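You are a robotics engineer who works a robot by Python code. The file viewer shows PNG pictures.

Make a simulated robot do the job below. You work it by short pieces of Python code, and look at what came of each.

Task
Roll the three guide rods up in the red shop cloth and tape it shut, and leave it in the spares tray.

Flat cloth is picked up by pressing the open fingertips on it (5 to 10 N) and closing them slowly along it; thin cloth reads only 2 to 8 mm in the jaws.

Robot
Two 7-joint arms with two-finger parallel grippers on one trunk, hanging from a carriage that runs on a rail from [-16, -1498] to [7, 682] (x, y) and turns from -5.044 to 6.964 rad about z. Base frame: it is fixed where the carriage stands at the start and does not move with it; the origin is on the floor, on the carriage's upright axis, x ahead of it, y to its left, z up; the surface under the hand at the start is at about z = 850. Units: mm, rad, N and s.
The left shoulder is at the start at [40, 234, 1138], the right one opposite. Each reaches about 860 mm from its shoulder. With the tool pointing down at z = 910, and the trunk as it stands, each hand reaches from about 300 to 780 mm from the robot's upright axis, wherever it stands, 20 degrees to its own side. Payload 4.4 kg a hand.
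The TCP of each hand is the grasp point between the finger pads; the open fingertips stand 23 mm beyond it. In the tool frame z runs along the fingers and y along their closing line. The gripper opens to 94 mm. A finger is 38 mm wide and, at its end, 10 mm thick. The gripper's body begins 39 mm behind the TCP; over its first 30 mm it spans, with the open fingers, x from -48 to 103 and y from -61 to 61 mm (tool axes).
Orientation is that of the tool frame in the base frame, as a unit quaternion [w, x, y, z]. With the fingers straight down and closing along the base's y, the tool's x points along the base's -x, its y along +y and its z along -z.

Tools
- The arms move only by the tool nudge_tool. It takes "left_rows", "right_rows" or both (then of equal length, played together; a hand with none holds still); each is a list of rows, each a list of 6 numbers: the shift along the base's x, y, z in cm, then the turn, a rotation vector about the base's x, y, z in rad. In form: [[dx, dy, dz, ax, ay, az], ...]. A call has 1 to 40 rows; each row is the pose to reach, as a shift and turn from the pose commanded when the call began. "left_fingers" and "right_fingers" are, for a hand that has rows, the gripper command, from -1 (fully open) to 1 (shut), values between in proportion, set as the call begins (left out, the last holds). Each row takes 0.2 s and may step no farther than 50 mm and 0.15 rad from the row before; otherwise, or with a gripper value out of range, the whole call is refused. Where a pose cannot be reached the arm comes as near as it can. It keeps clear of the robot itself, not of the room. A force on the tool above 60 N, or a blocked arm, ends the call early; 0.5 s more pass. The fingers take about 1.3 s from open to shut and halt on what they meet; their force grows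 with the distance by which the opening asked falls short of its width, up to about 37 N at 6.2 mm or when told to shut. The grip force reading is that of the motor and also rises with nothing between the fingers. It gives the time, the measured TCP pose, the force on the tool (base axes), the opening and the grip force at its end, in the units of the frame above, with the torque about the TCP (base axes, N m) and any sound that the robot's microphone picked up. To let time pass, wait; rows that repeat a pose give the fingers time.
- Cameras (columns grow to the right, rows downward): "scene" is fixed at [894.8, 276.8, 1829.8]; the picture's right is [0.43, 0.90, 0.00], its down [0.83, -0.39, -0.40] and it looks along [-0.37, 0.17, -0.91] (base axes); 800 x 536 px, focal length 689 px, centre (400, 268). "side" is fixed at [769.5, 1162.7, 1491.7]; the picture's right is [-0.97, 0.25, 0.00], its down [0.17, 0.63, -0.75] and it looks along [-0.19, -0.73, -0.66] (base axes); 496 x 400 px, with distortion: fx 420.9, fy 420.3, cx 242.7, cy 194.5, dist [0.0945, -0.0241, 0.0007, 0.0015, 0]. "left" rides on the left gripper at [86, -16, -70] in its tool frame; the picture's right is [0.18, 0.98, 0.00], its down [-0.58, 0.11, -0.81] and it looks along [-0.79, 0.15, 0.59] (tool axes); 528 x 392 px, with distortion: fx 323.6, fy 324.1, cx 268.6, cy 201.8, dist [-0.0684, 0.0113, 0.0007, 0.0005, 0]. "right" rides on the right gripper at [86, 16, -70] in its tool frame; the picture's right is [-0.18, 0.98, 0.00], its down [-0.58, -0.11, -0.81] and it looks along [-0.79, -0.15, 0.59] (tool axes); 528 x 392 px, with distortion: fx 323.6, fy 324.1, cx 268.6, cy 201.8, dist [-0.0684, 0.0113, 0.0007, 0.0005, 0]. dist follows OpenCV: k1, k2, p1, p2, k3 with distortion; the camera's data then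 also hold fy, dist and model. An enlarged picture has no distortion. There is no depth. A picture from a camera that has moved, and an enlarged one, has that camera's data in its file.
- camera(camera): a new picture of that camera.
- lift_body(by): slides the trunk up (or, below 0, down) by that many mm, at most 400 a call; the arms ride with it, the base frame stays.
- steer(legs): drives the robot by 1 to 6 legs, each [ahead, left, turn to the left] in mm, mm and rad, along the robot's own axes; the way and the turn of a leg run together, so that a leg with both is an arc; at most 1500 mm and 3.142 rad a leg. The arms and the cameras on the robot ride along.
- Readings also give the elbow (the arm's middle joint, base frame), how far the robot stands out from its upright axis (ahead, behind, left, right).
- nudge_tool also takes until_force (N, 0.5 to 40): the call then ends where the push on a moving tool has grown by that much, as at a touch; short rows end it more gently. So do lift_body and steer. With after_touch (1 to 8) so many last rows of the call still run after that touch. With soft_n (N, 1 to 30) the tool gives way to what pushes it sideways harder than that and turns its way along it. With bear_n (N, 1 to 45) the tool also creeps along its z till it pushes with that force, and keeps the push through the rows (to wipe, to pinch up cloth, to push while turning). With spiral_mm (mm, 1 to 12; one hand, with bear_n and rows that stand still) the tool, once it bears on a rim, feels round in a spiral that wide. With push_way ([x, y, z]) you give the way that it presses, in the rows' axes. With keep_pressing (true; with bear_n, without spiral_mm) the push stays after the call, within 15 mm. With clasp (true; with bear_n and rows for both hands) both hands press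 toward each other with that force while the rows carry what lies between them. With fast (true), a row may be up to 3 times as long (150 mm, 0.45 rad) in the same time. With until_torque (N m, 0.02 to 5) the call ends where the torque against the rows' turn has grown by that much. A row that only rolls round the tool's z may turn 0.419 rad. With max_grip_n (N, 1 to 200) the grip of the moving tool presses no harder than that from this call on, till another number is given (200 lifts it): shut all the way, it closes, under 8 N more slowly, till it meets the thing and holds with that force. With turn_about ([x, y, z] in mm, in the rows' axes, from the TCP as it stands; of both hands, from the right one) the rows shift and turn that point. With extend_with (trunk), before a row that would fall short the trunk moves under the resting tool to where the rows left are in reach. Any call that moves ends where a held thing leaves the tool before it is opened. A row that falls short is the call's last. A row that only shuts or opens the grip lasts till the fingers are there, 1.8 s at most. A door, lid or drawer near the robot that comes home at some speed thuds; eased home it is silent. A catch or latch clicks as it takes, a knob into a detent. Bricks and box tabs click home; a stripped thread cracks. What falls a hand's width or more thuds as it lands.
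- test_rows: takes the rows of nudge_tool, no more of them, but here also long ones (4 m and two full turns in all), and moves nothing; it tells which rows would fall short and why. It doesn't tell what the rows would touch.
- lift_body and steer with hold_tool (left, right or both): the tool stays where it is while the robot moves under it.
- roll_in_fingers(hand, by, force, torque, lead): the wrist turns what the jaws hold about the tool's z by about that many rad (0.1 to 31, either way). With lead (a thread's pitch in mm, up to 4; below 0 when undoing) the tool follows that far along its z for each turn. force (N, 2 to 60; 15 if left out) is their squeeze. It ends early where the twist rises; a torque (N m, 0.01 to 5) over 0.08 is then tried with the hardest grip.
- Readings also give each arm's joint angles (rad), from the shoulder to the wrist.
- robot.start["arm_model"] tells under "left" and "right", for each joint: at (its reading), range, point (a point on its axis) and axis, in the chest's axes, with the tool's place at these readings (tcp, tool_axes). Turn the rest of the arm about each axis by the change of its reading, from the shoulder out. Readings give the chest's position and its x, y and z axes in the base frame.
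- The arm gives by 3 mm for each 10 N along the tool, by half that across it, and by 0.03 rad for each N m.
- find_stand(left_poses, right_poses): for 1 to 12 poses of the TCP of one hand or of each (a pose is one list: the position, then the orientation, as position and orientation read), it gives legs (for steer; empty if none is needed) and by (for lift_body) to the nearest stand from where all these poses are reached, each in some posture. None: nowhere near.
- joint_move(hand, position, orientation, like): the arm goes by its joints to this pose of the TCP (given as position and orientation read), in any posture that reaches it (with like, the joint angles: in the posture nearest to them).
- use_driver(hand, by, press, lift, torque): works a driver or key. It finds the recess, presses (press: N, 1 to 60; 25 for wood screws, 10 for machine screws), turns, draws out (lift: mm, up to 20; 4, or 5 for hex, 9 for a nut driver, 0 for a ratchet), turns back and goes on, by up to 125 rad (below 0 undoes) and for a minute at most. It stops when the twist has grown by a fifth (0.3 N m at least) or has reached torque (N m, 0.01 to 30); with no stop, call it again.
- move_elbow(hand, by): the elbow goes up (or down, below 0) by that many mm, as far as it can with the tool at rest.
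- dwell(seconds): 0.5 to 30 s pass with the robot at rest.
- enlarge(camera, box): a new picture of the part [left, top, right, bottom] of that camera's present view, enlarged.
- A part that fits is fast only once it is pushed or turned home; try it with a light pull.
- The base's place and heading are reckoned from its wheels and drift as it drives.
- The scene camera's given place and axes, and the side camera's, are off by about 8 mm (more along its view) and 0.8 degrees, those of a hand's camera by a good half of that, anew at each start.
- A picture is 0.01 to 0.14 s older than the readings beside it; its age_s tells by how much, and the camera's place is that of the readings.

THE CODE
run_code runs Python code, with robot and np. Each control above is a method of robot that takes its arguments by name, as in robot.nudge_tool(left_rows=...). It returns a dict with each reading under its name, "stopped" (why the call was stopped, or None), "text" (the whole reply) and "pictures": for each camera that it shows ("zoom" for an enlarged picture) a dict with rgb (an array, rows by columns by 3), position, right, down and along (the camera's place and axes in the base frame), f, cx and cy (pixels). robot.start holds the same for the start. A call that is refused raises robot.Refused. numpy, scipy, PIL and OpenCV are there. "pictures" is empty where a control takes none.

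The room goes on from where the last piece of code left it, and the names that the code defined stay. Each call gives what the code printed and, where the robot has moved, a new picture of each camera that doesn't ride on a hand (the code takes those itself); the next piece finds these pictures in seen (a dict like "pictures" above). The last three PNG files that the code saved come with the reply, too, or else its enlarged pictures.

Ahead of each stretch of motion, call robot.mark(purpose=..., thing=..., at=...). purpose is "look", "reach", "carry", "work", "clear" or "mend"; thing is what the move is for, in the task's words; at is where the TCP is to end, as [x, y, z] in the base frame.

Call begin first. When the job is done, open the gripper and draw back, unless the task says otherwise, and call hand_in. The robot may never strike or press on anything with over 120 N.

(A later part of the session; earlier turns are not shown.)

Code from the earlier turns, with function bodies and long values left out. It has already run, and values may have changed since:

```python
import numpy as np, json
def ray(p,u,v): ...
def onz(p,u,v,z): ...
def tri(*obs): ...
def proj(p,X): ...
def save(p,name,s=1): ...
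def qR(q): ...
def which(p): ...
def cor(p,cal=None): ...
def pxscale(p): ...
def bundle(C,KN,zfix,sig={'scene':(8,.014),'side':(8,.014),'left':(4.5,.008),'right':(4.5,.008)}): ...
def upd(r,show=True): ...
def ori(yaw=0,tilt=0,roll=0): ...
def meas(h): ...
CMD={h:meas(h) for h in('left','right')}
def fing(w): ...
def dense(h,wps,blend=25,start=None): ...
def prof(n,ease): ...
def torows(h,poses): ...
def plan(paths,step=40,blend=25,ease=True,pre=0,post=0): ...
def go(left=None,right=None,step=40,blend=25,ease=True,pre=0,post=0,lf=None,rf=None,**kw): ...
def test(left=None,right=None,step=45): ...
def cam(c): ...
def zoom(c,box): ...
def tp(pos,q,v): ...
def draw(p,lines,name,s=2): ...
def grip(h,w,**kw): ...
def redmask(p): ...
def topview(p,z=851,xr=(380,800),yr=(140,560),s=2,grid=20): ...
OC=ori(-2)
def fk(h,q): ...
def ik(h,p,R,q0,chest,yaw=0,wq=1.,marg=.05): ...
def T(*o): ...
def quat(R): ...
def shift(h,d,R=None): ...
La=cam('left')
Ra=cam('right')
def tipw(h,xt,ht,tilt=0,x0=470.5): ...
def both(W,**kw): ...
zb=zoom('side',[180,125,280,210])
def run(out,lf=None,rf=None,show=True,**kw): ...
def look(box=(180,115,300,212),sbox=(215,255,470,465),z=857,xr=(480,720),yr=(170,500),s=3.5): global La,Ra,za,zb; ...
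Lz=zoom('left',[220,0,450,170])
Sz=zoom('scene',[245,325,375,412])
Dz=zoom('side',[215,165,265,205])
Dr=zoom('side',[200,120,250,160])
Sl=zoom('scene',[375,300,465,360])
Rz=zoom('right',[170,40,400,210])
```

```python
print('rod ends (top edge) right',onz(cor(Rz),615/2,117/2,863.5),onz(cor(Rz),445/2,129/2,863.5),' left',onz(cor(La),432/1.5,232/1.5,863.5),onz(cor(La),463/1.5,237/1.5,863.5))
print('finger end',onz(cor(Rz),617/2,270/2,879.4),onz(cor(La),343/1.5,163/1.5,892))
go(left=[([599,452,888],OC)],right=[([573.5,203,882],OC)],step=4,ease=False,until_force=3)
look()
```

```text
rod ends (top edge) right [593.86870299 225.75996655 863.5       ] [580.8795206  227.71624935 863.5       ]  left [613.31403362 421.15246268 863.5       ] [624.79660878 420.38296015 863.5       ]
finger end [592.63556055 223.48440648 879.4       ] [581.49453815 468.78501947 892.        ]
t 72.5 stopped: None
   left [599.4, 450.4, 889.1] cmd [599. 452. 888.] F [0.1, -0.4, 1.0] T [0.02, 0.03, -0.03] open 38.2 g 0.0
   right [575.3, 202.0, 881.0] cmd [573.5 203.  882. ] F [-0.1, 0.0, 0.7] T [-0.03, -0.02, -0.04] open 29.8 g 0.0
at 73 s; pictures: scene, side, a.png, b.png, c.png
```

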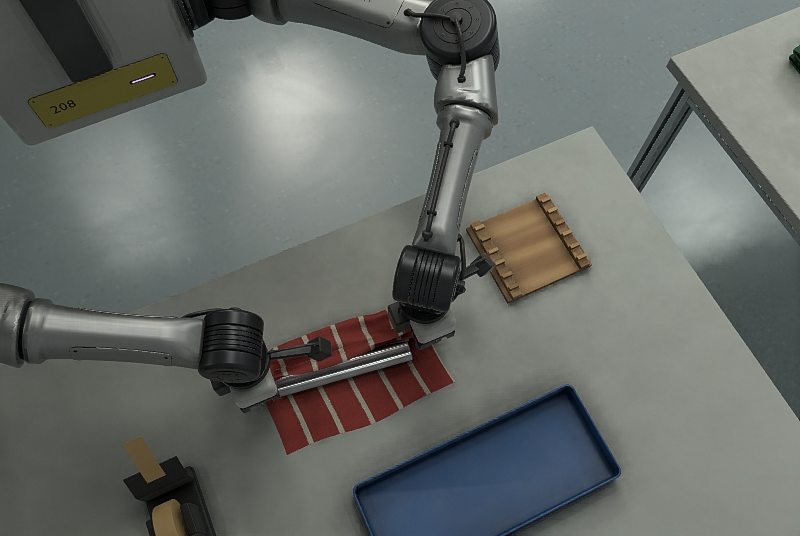

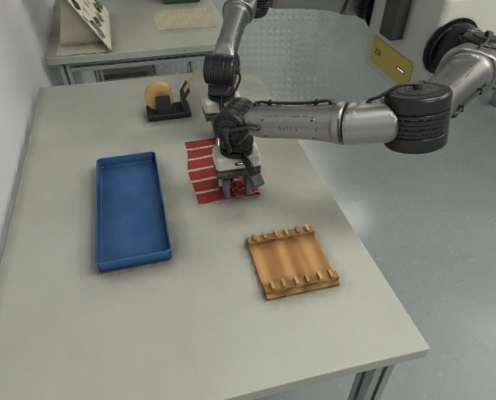

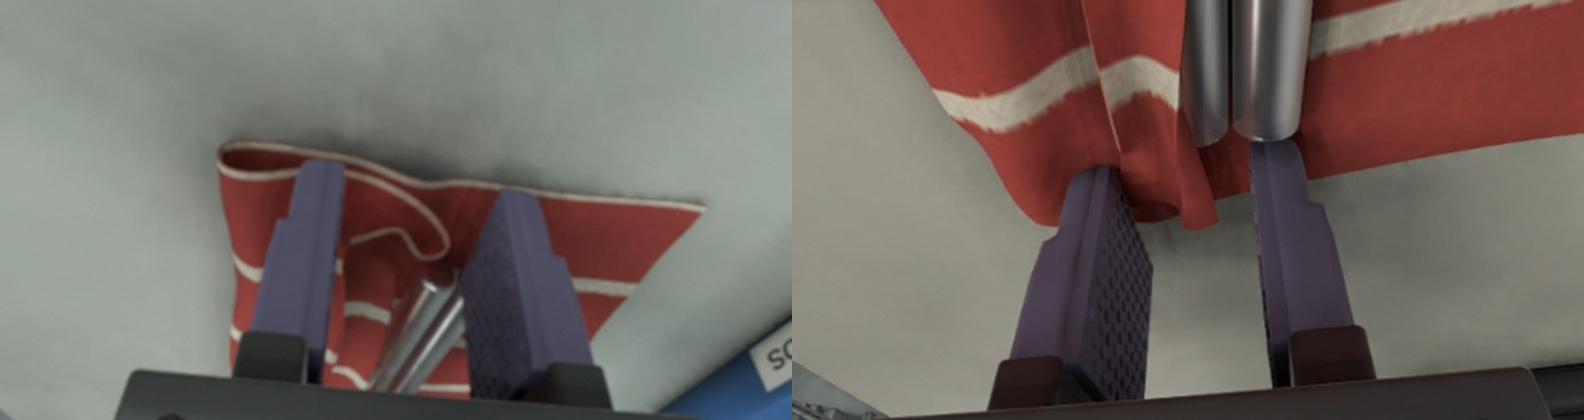

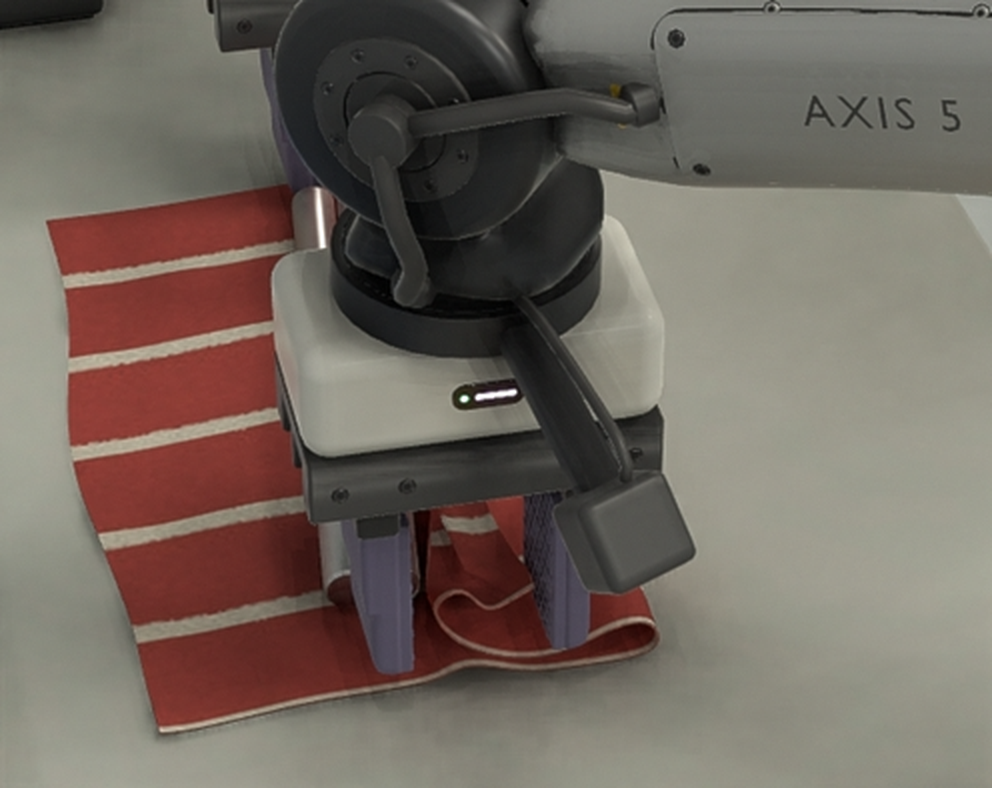

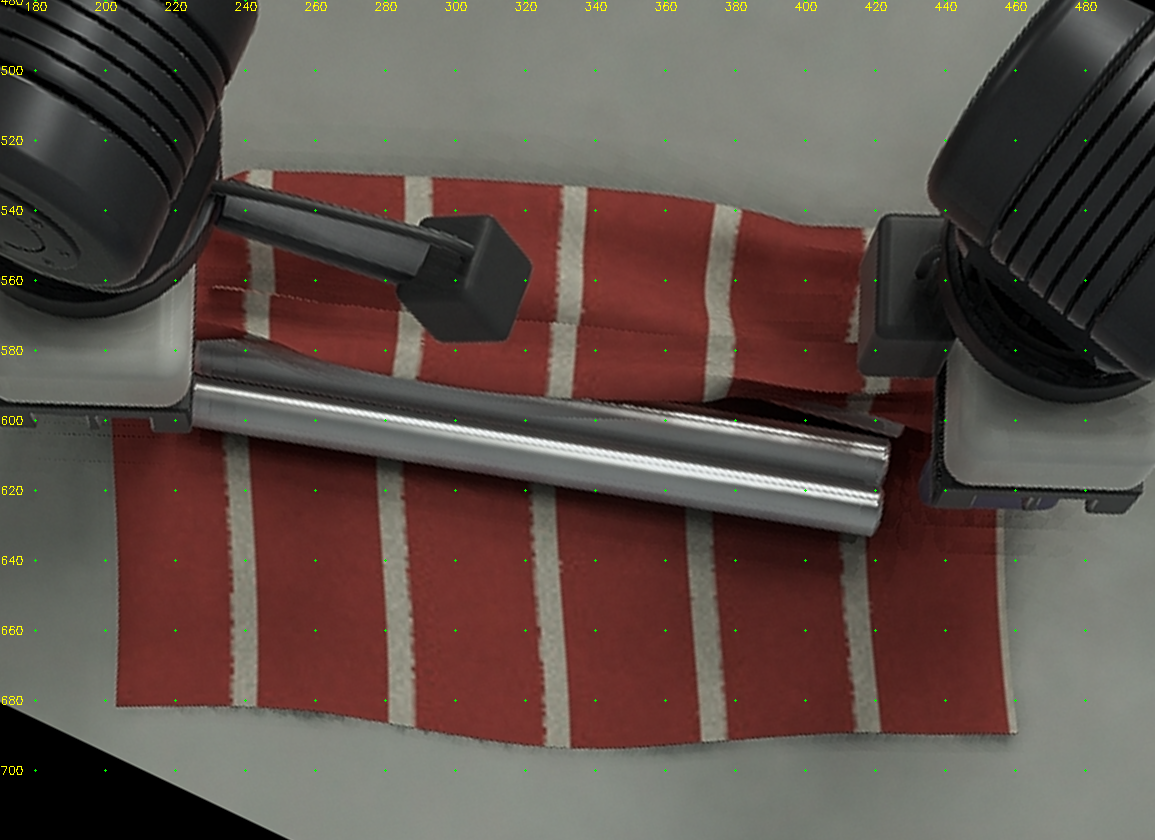

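```python
r=run({h:[CMD[h]] for h in CMD},lf=0,rf=0)
def tw(x,y,h,R=OC): return (np.array([x,y,850+h])-R.apply([0,0,23]),R)
go(left=[tw(603,451,45)],right=[tw(583,204,45)],step=8)
look()
```

```text
t 73.7 stopped: None
   left [599.4, 450.6, 889.0] cmd [599. 452. 888.] F [0.1, 0.5, 0.4] T [0.0, 0.01, -0.02] open 2.3 g 37.2
   right [575.4, 202.1, 881.0] cmd [573.5 203.  882. ] F [0.0, -0.4, -0.7] T [-0.03, -0.02, 0.03] open 1.9 g 36.8
t 75.4 stopped: None
   left [601.5, 449.8, 918.5] cmd [603. 451. 918.] F [-0.1, -0.5, -0.1] T [0.06, 0.01, -0.04] open 2.3 g 36.8
   right [583.4, 202.8, 919.5] cmd [583. 204. 918.] F [0.2, -0.3, 0.1] T [-0.02, -0.01, -0.02] open 1.9 g 36.8
at 76 s; pictures: scene, side, a.png, b.png, c.png
```

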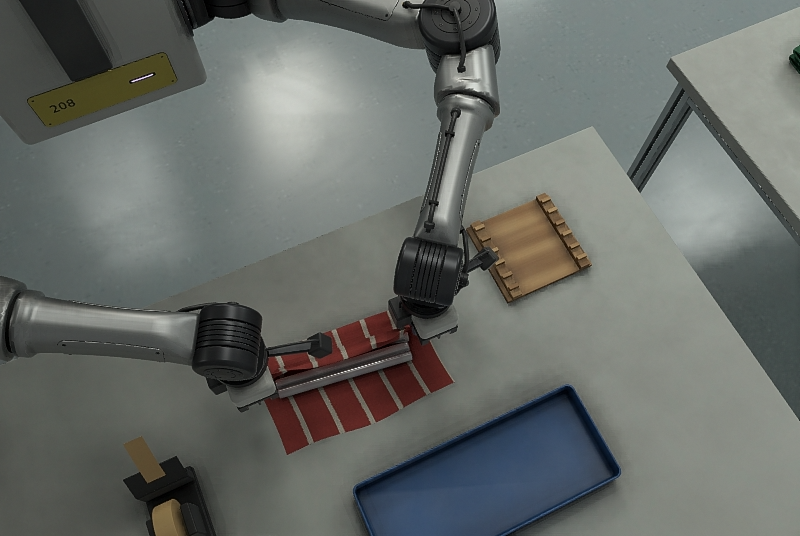

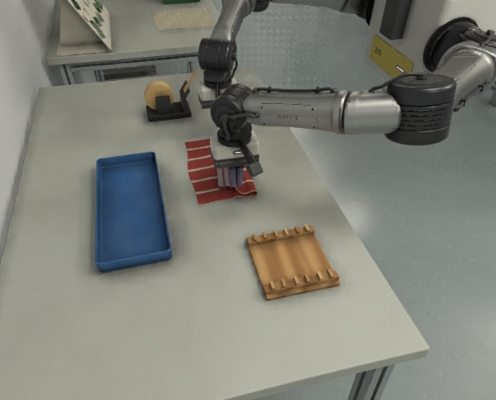

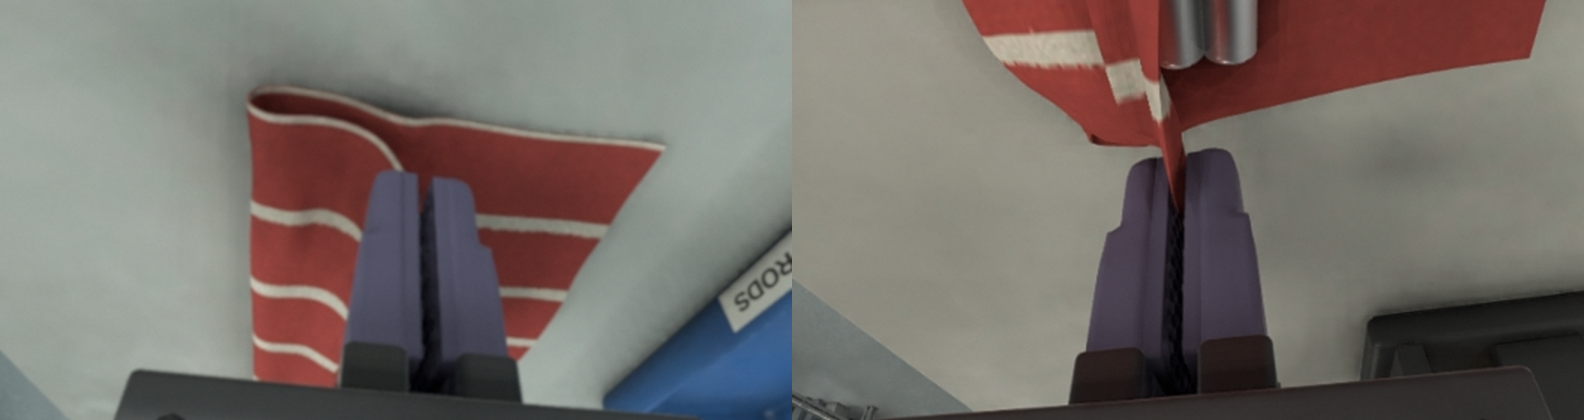

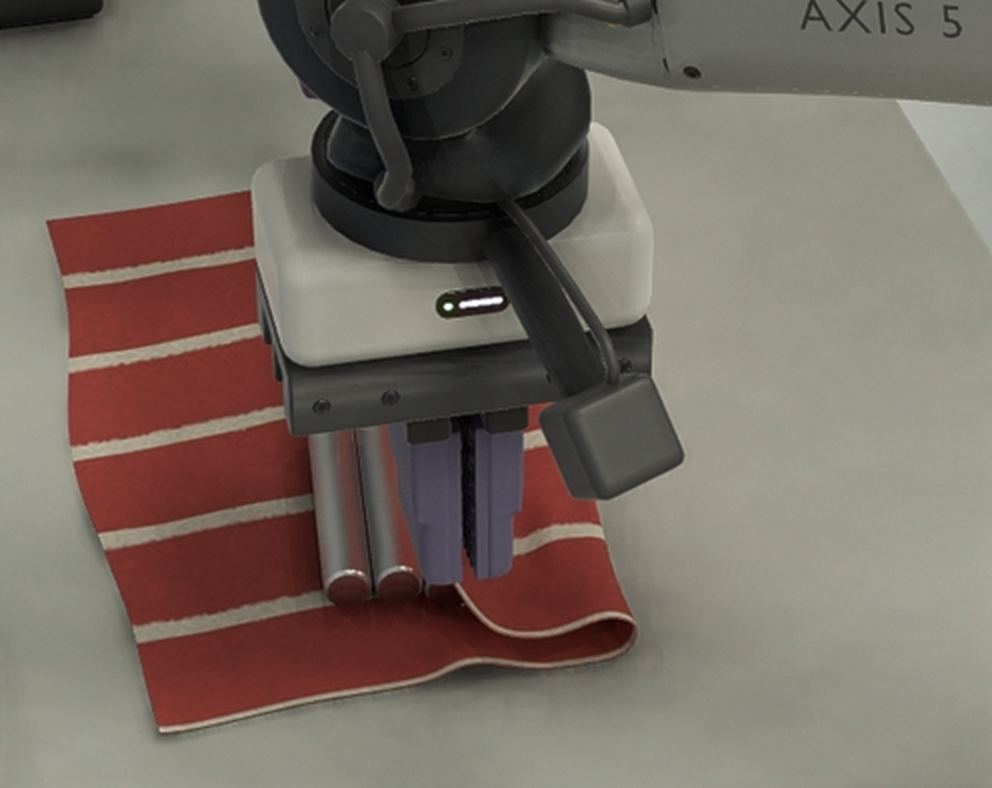

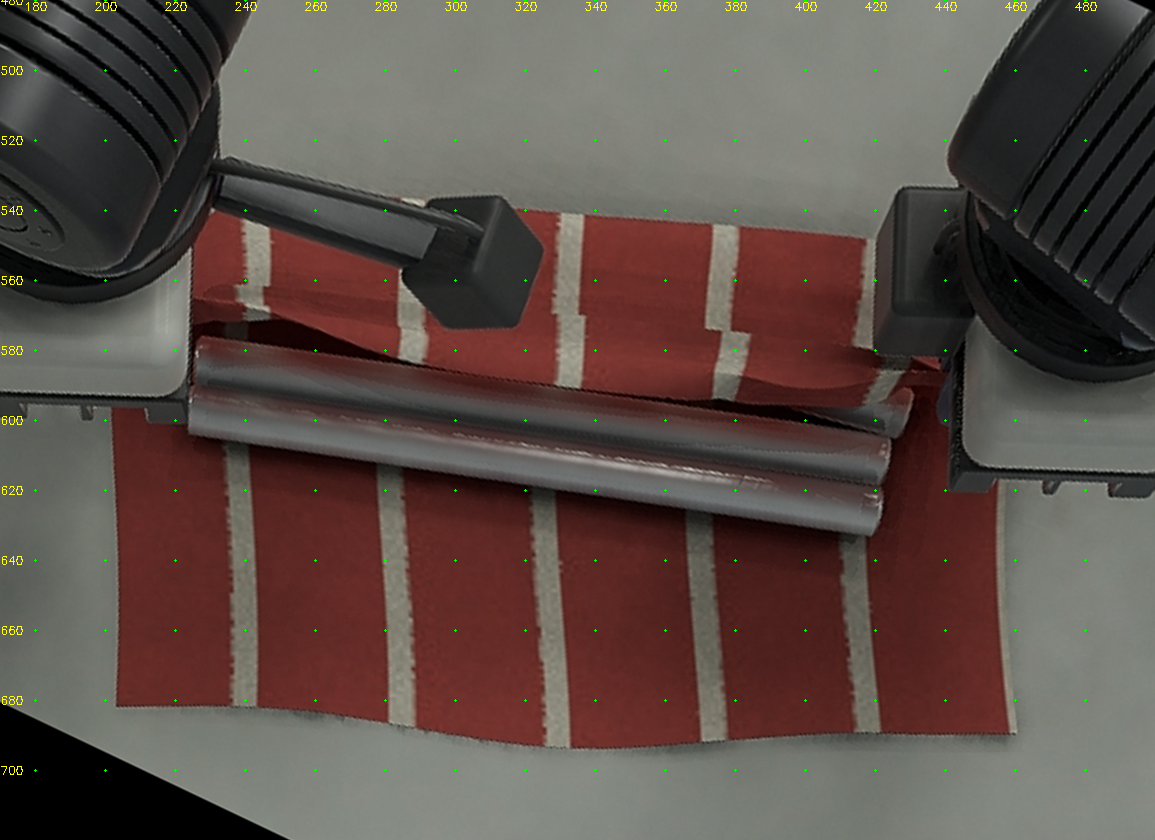

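```python
go(left=[tw(604,450,92)],right=[tw(592,205,92)],step=8)
look()
```

```text
t 77.6 stopped: None
   left [603.7, 449.8, 965.3] cmd [604. 450. 965.] F [-0.1, 0.6, -0.5] T [0.01, -0.02, -0.02] open 2.3 g 36.7
   right [593.3, 204.2, 964.4] cmd [592. 205. 965.] F [0.1, 0.4, 0.4] T [-0.03, 0.01, 0.0] open 1.9 g 36.9
at 78 s; pictures: scene, side, a.png, b.png, c.png
```

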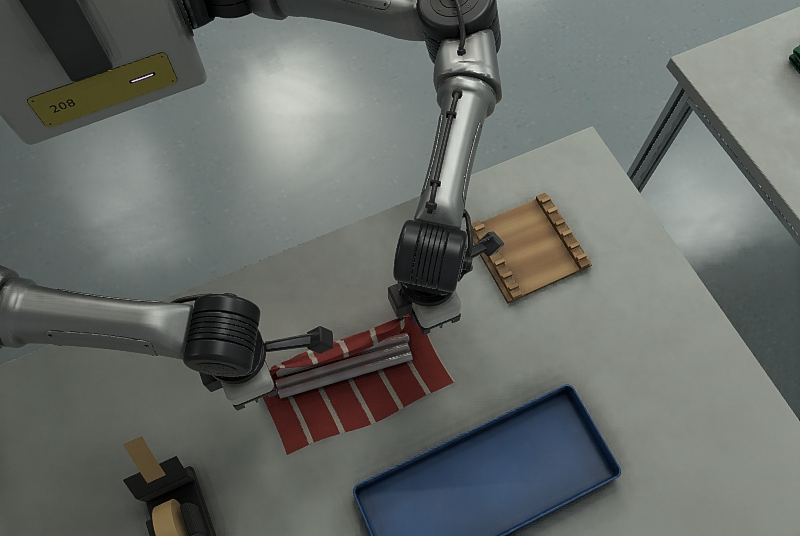

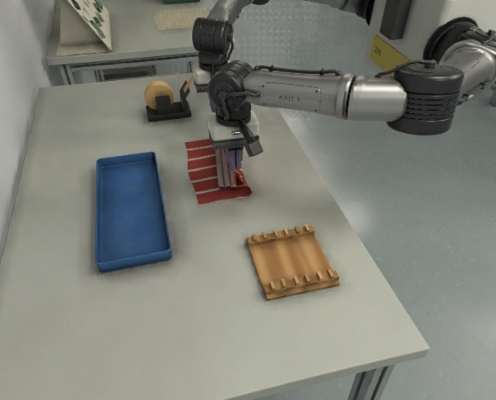

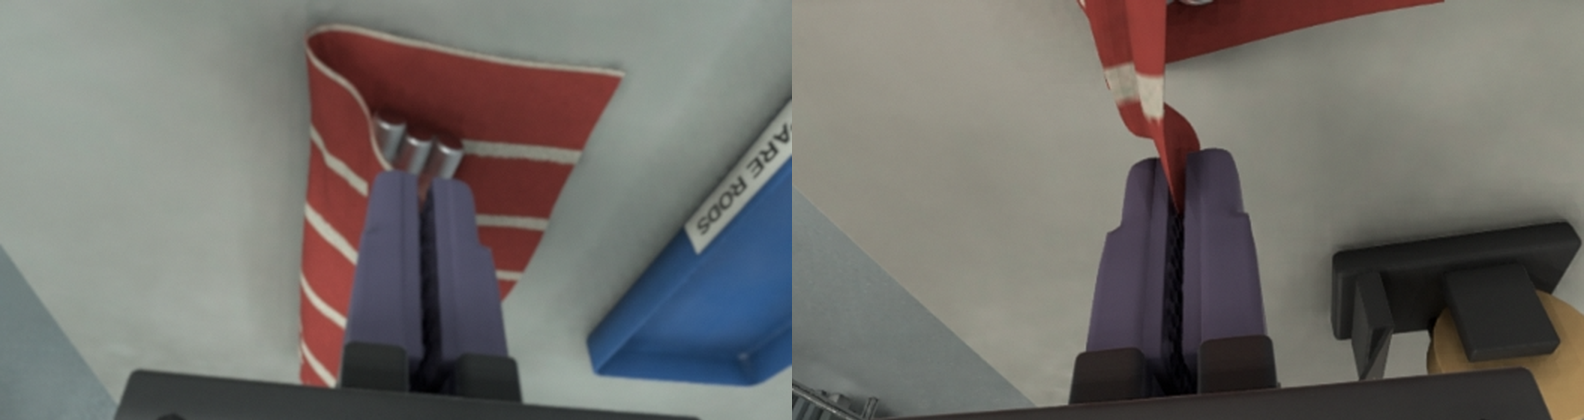

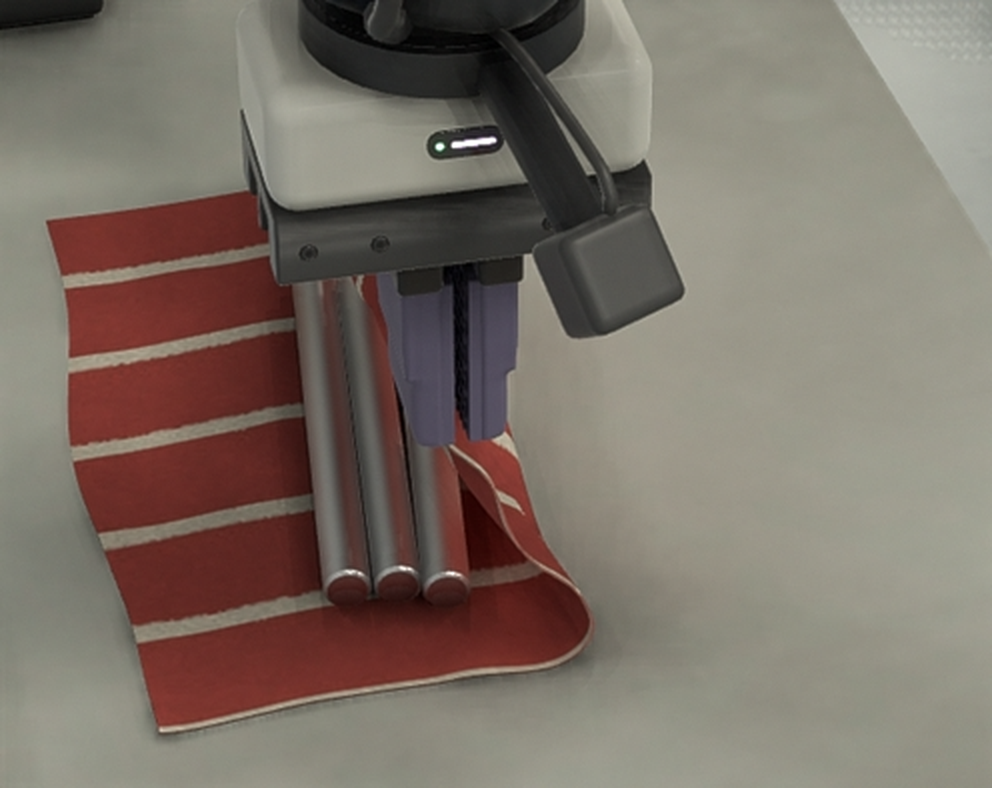

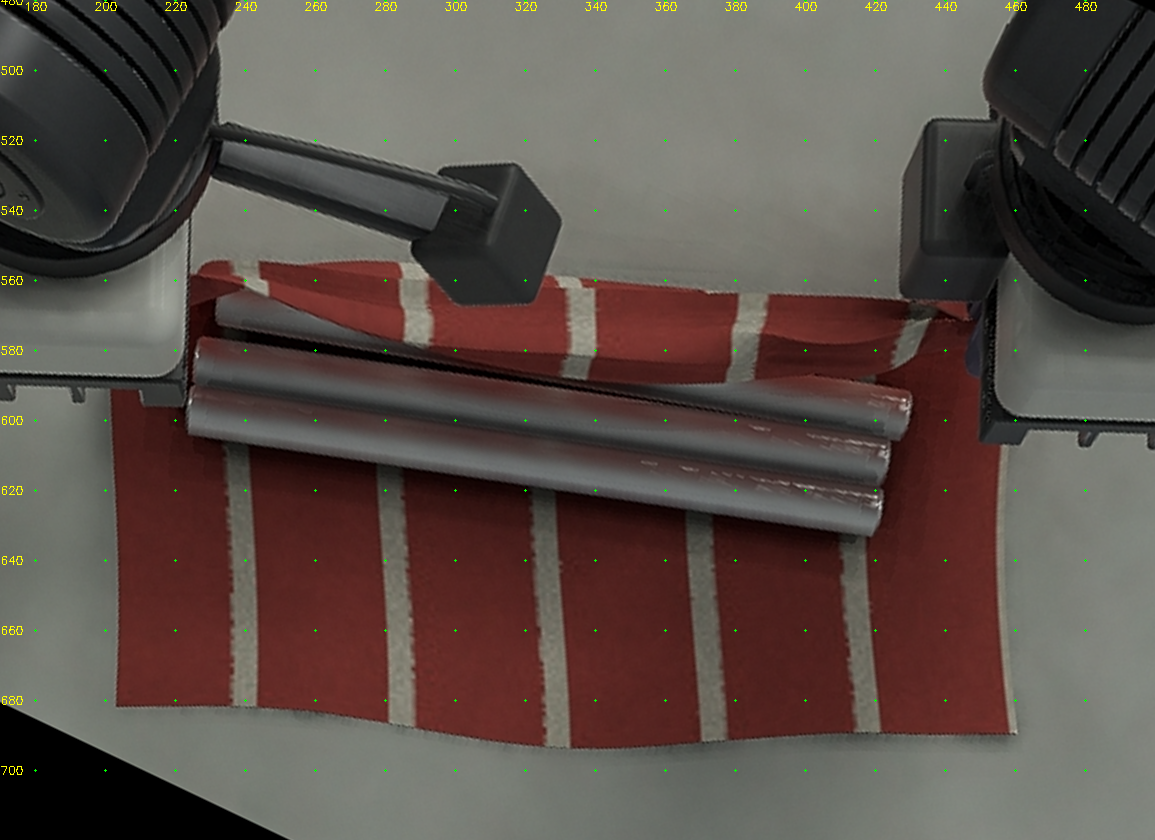

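```python
robot.mark(purpose='mend',thing='lay the red shop cloth flat again',at=[476,452,876])
go(left=[tw(565,451,92),tw(526,452,80),tw(494,452,52),tw(479,453,18),tw(476,453,5)],right=[tw(558,206,92),tw(520,207,80),tw(487,208,52),tw(471,209,18),tw(467,209,5)],step=14,blend=15)
look(box=(200,110,330,215),sbox=(205,225,470,465),xr=(400,720),s=3)
```

```text
t 80.7 stopped: None
   left [476.7, 452.4, 879.3] cmd [476. 453. 878.] F [-0.1, -0.1, 2.9] T [-0.05, 0.01, -0.02] open 2.3 g 36.5
   right [469.0, 207.8, 877.6] cmd [467. 209. 878.] F [0.0, -0.6, 3.7] T [0.03, 0.01, 0.02] open 1.9 g 37.7
at 81 s; pictures: scene, side, a.png, b.png, c.png
```

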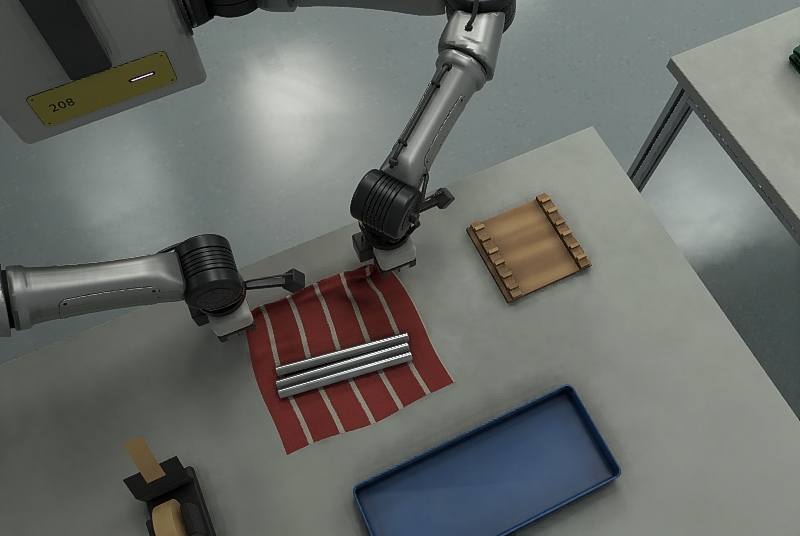

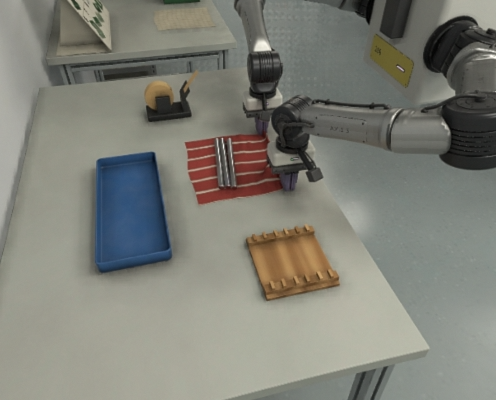

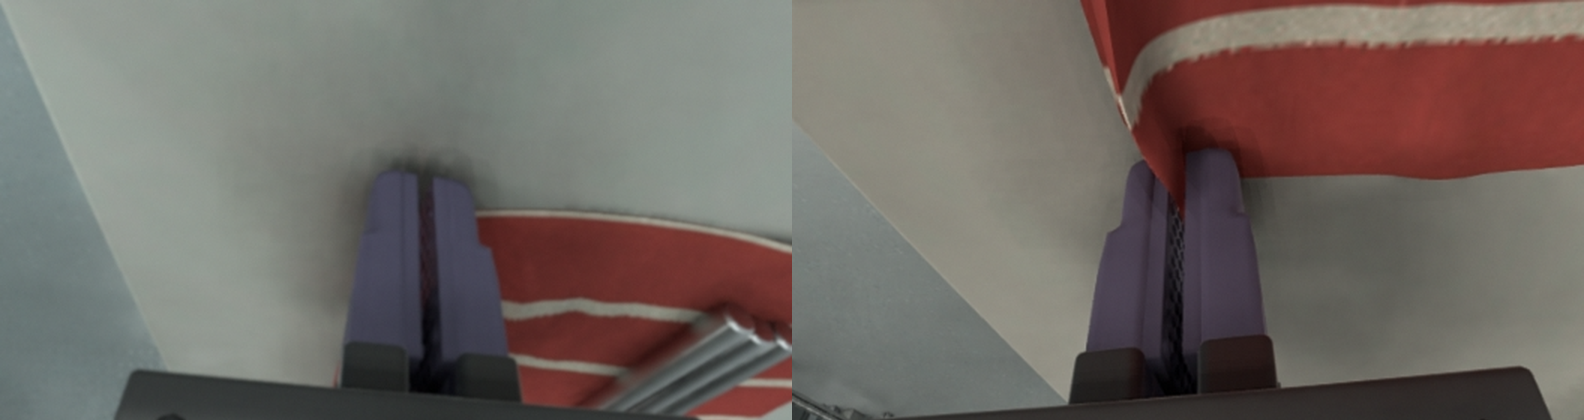

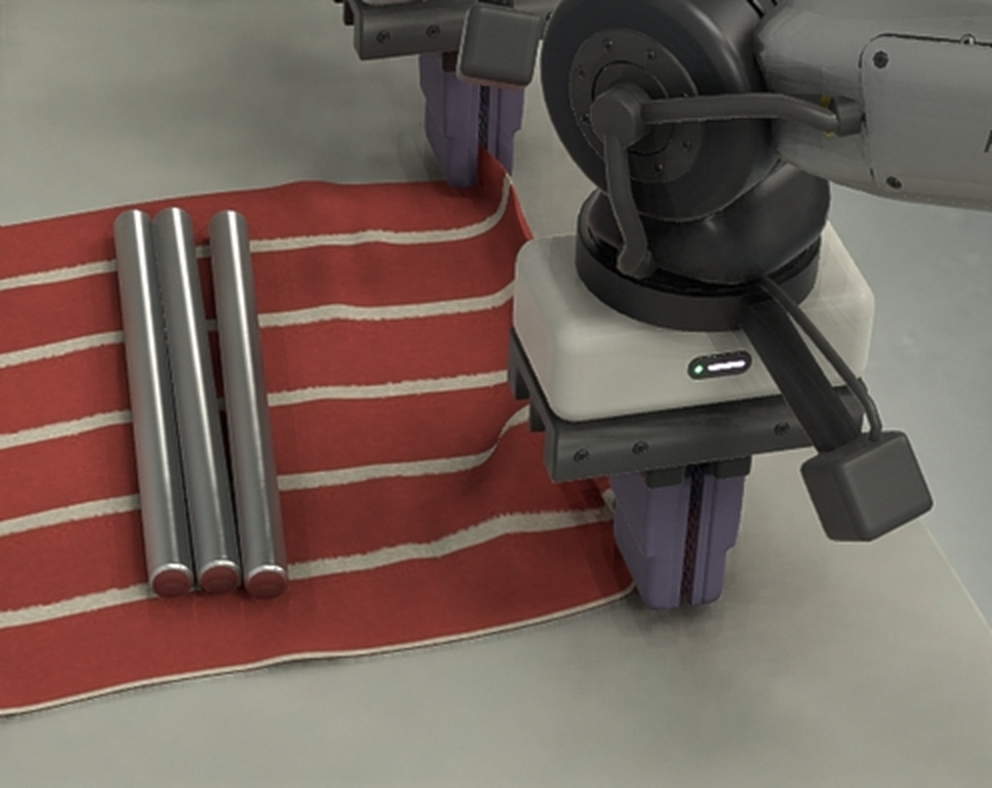

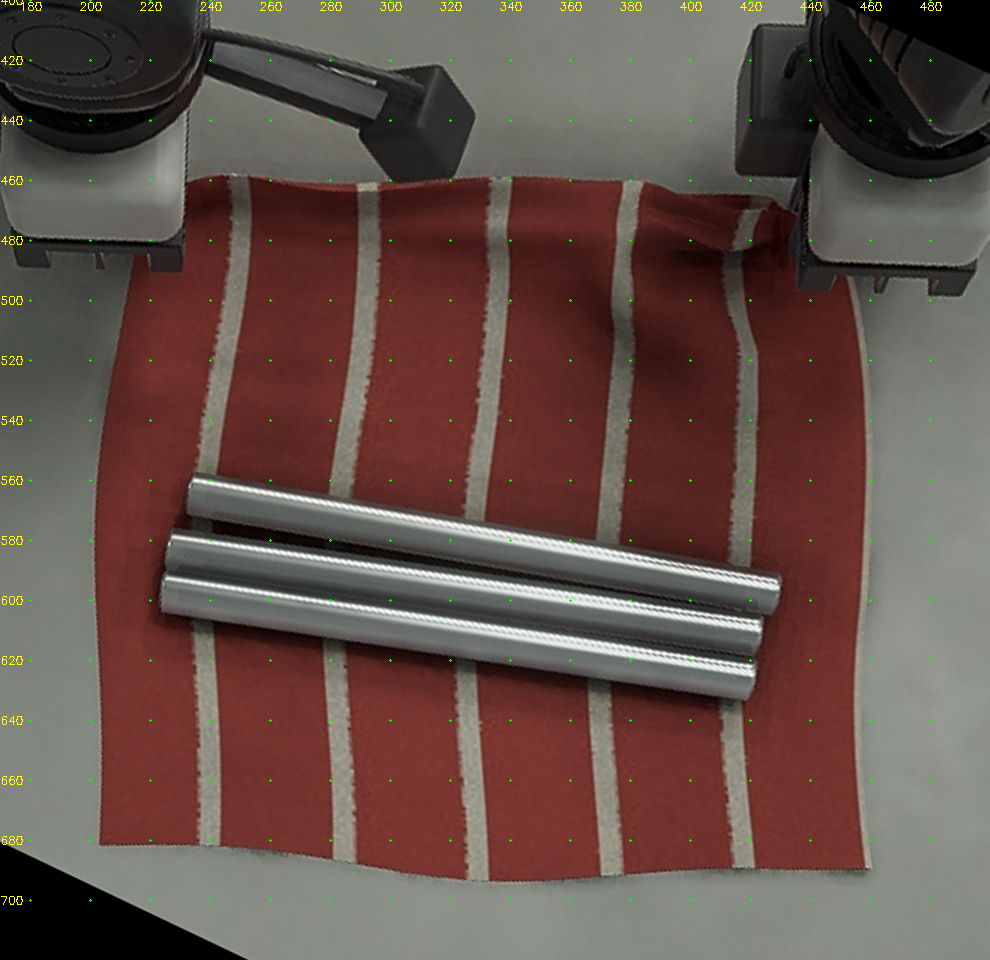

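```python
robot.mark(purpose='work',thing='fold the red shop cloth over the rods',at=[646,460,877])
go(left=[tw(482,455,22),tw(505,459,42)],right=[tw(473,206.5,22),tw(494,205,42)],step=12,blend=10)
r=go(left=[tw(540,466,52)],right=[tw(524,200,52)],step=4,ease=False,until_force=2.0)
look(box=(200,110,330,215),sbox=(205,225,470,465),xr=(400,720),s=3)
```

```text
t 82.4 stopped: None
   left [505.7, 459.0, 915.7] cmd [505. 459. 915.] F [0.0, -0.2, 0.6] T [0.0, -0.01, -0.02] open 2.3 g 36.8
   right [493.2, 205.9, 913.7] cmd [494. 205. 915.] F [0.6, 1.2, -0.5] T [0.01, -0.01, 0.01] open 1.9 g 36.8
t 83.7 stopped: stopped in row 4 (left hand): the force on the tool changed by as much as was asked; the commanded pose now lies on the row's line, as far along as the tool got
   left [512.3, 458.4, 917.4] cmd [512.3 458.4 917.4] F [0.8, -0.7, -0.2] T [-0.04, -0.03, -0.04] open 2.3 g 37.0
   right [500.4, 203.9, 915.8] cmd [500.4 203.9 915.8] F [-0.1, 1.0, -0.1] T [0.01, -0.01, 0.0] open 1.9 g 37.1
at 84 s; pictures: scene, side, a.png, b.png, c.png
```

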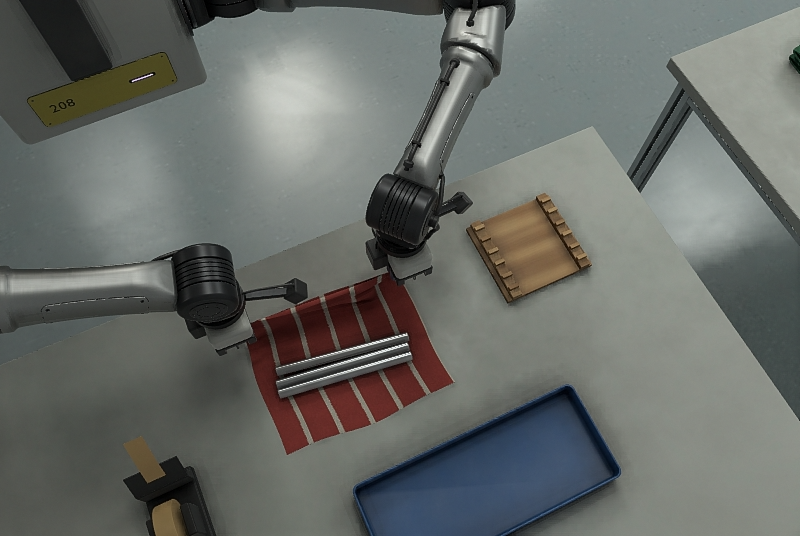

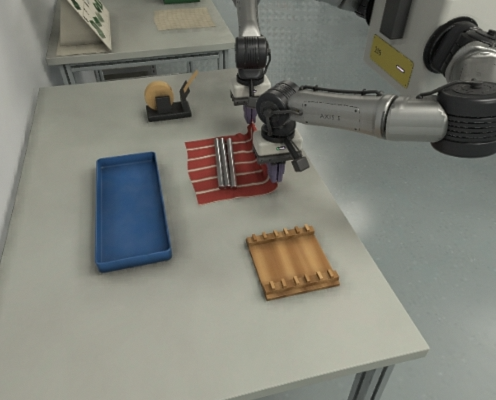

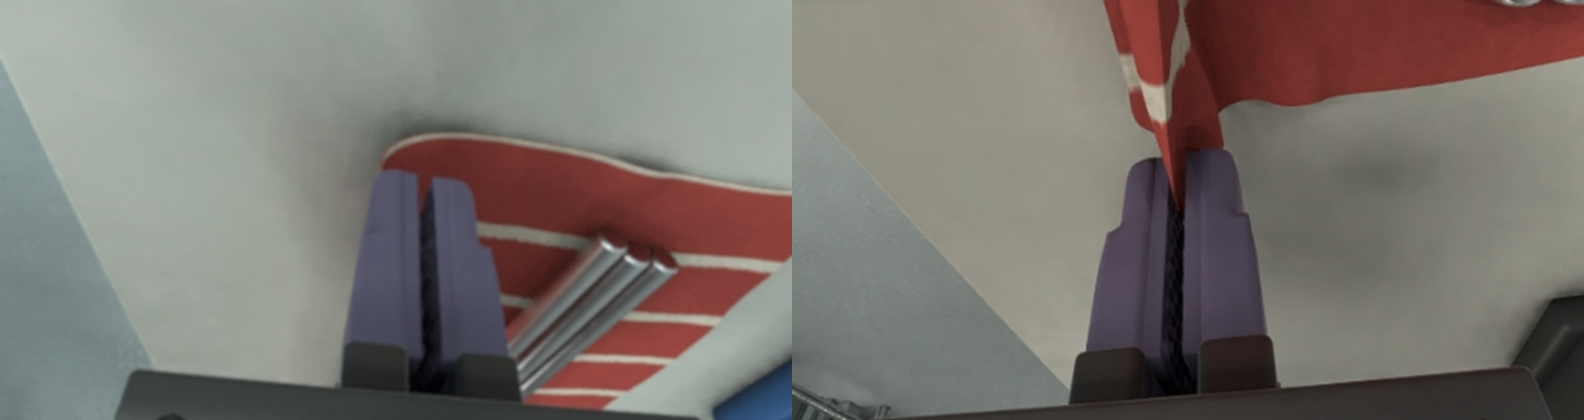

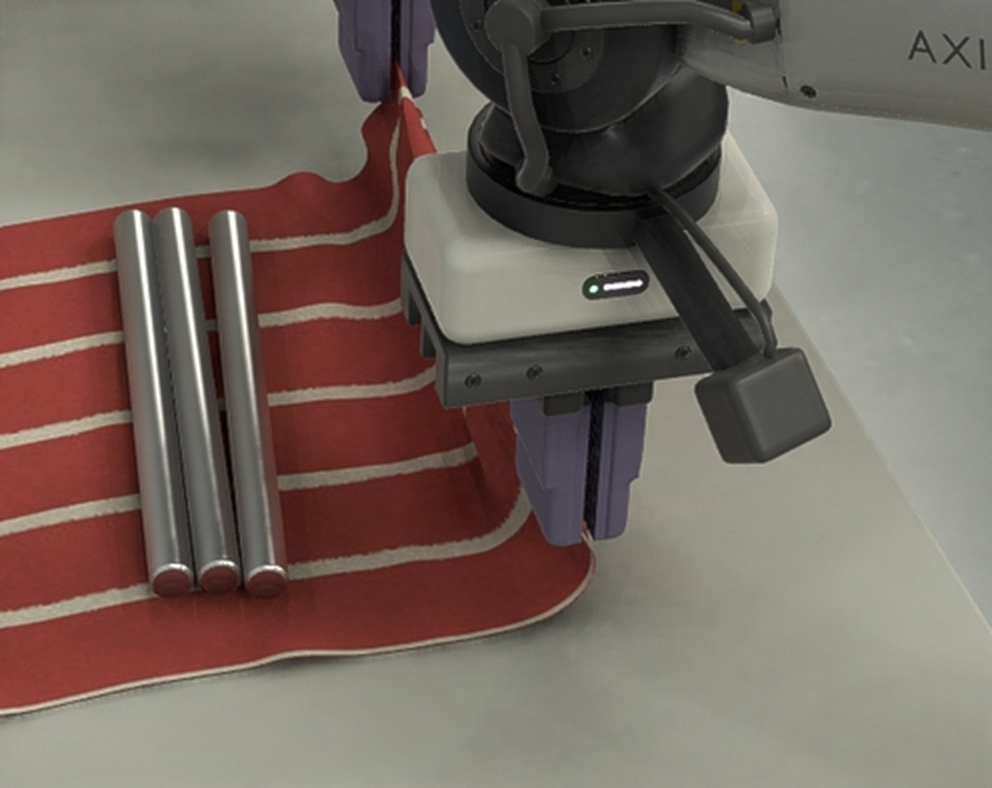

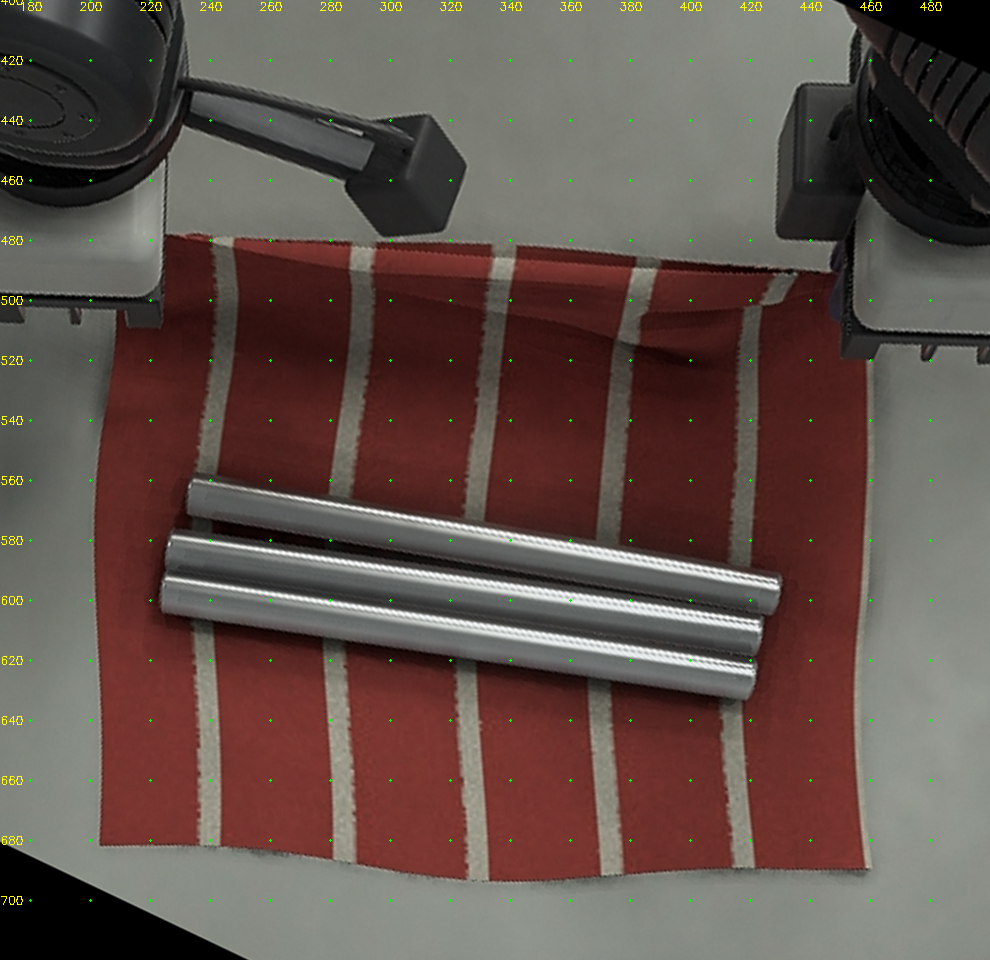

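```python
O7=ori(-7);O5=ori(-5)
go(left=[tw(590,456,56,O5),tw(640,455,40,O7),tw(651,455,20,O7),tw(651,455,8,O7)],right=[tw(566,202.3,56,O5),tw(609,202,40,O7),tw(620,202,20,O7),tw(620,202,8,O7)],step=11,blend=15)
look(box=(180,115,300,212),sbox=(215,255,470,465),xr=(480,720))
```

```text
t 87.7 stopped: None
   left [653.3, 455.6, 880.6] cmd [651. 455. 881.] F [0.0, -2.1, -0.6] T [-0.08, -0.02, -0.02] open 2.3 g 37.2
   right [619.7, 202.7, 881.7] cmd [620. 202. 881.] F [1.3, 2.9, 0.4] T [0.03, 0.0, 0.01] open 1.9 g 36.8
at 88 s; pictures: scene, side, a.png, b.png, c.png
```

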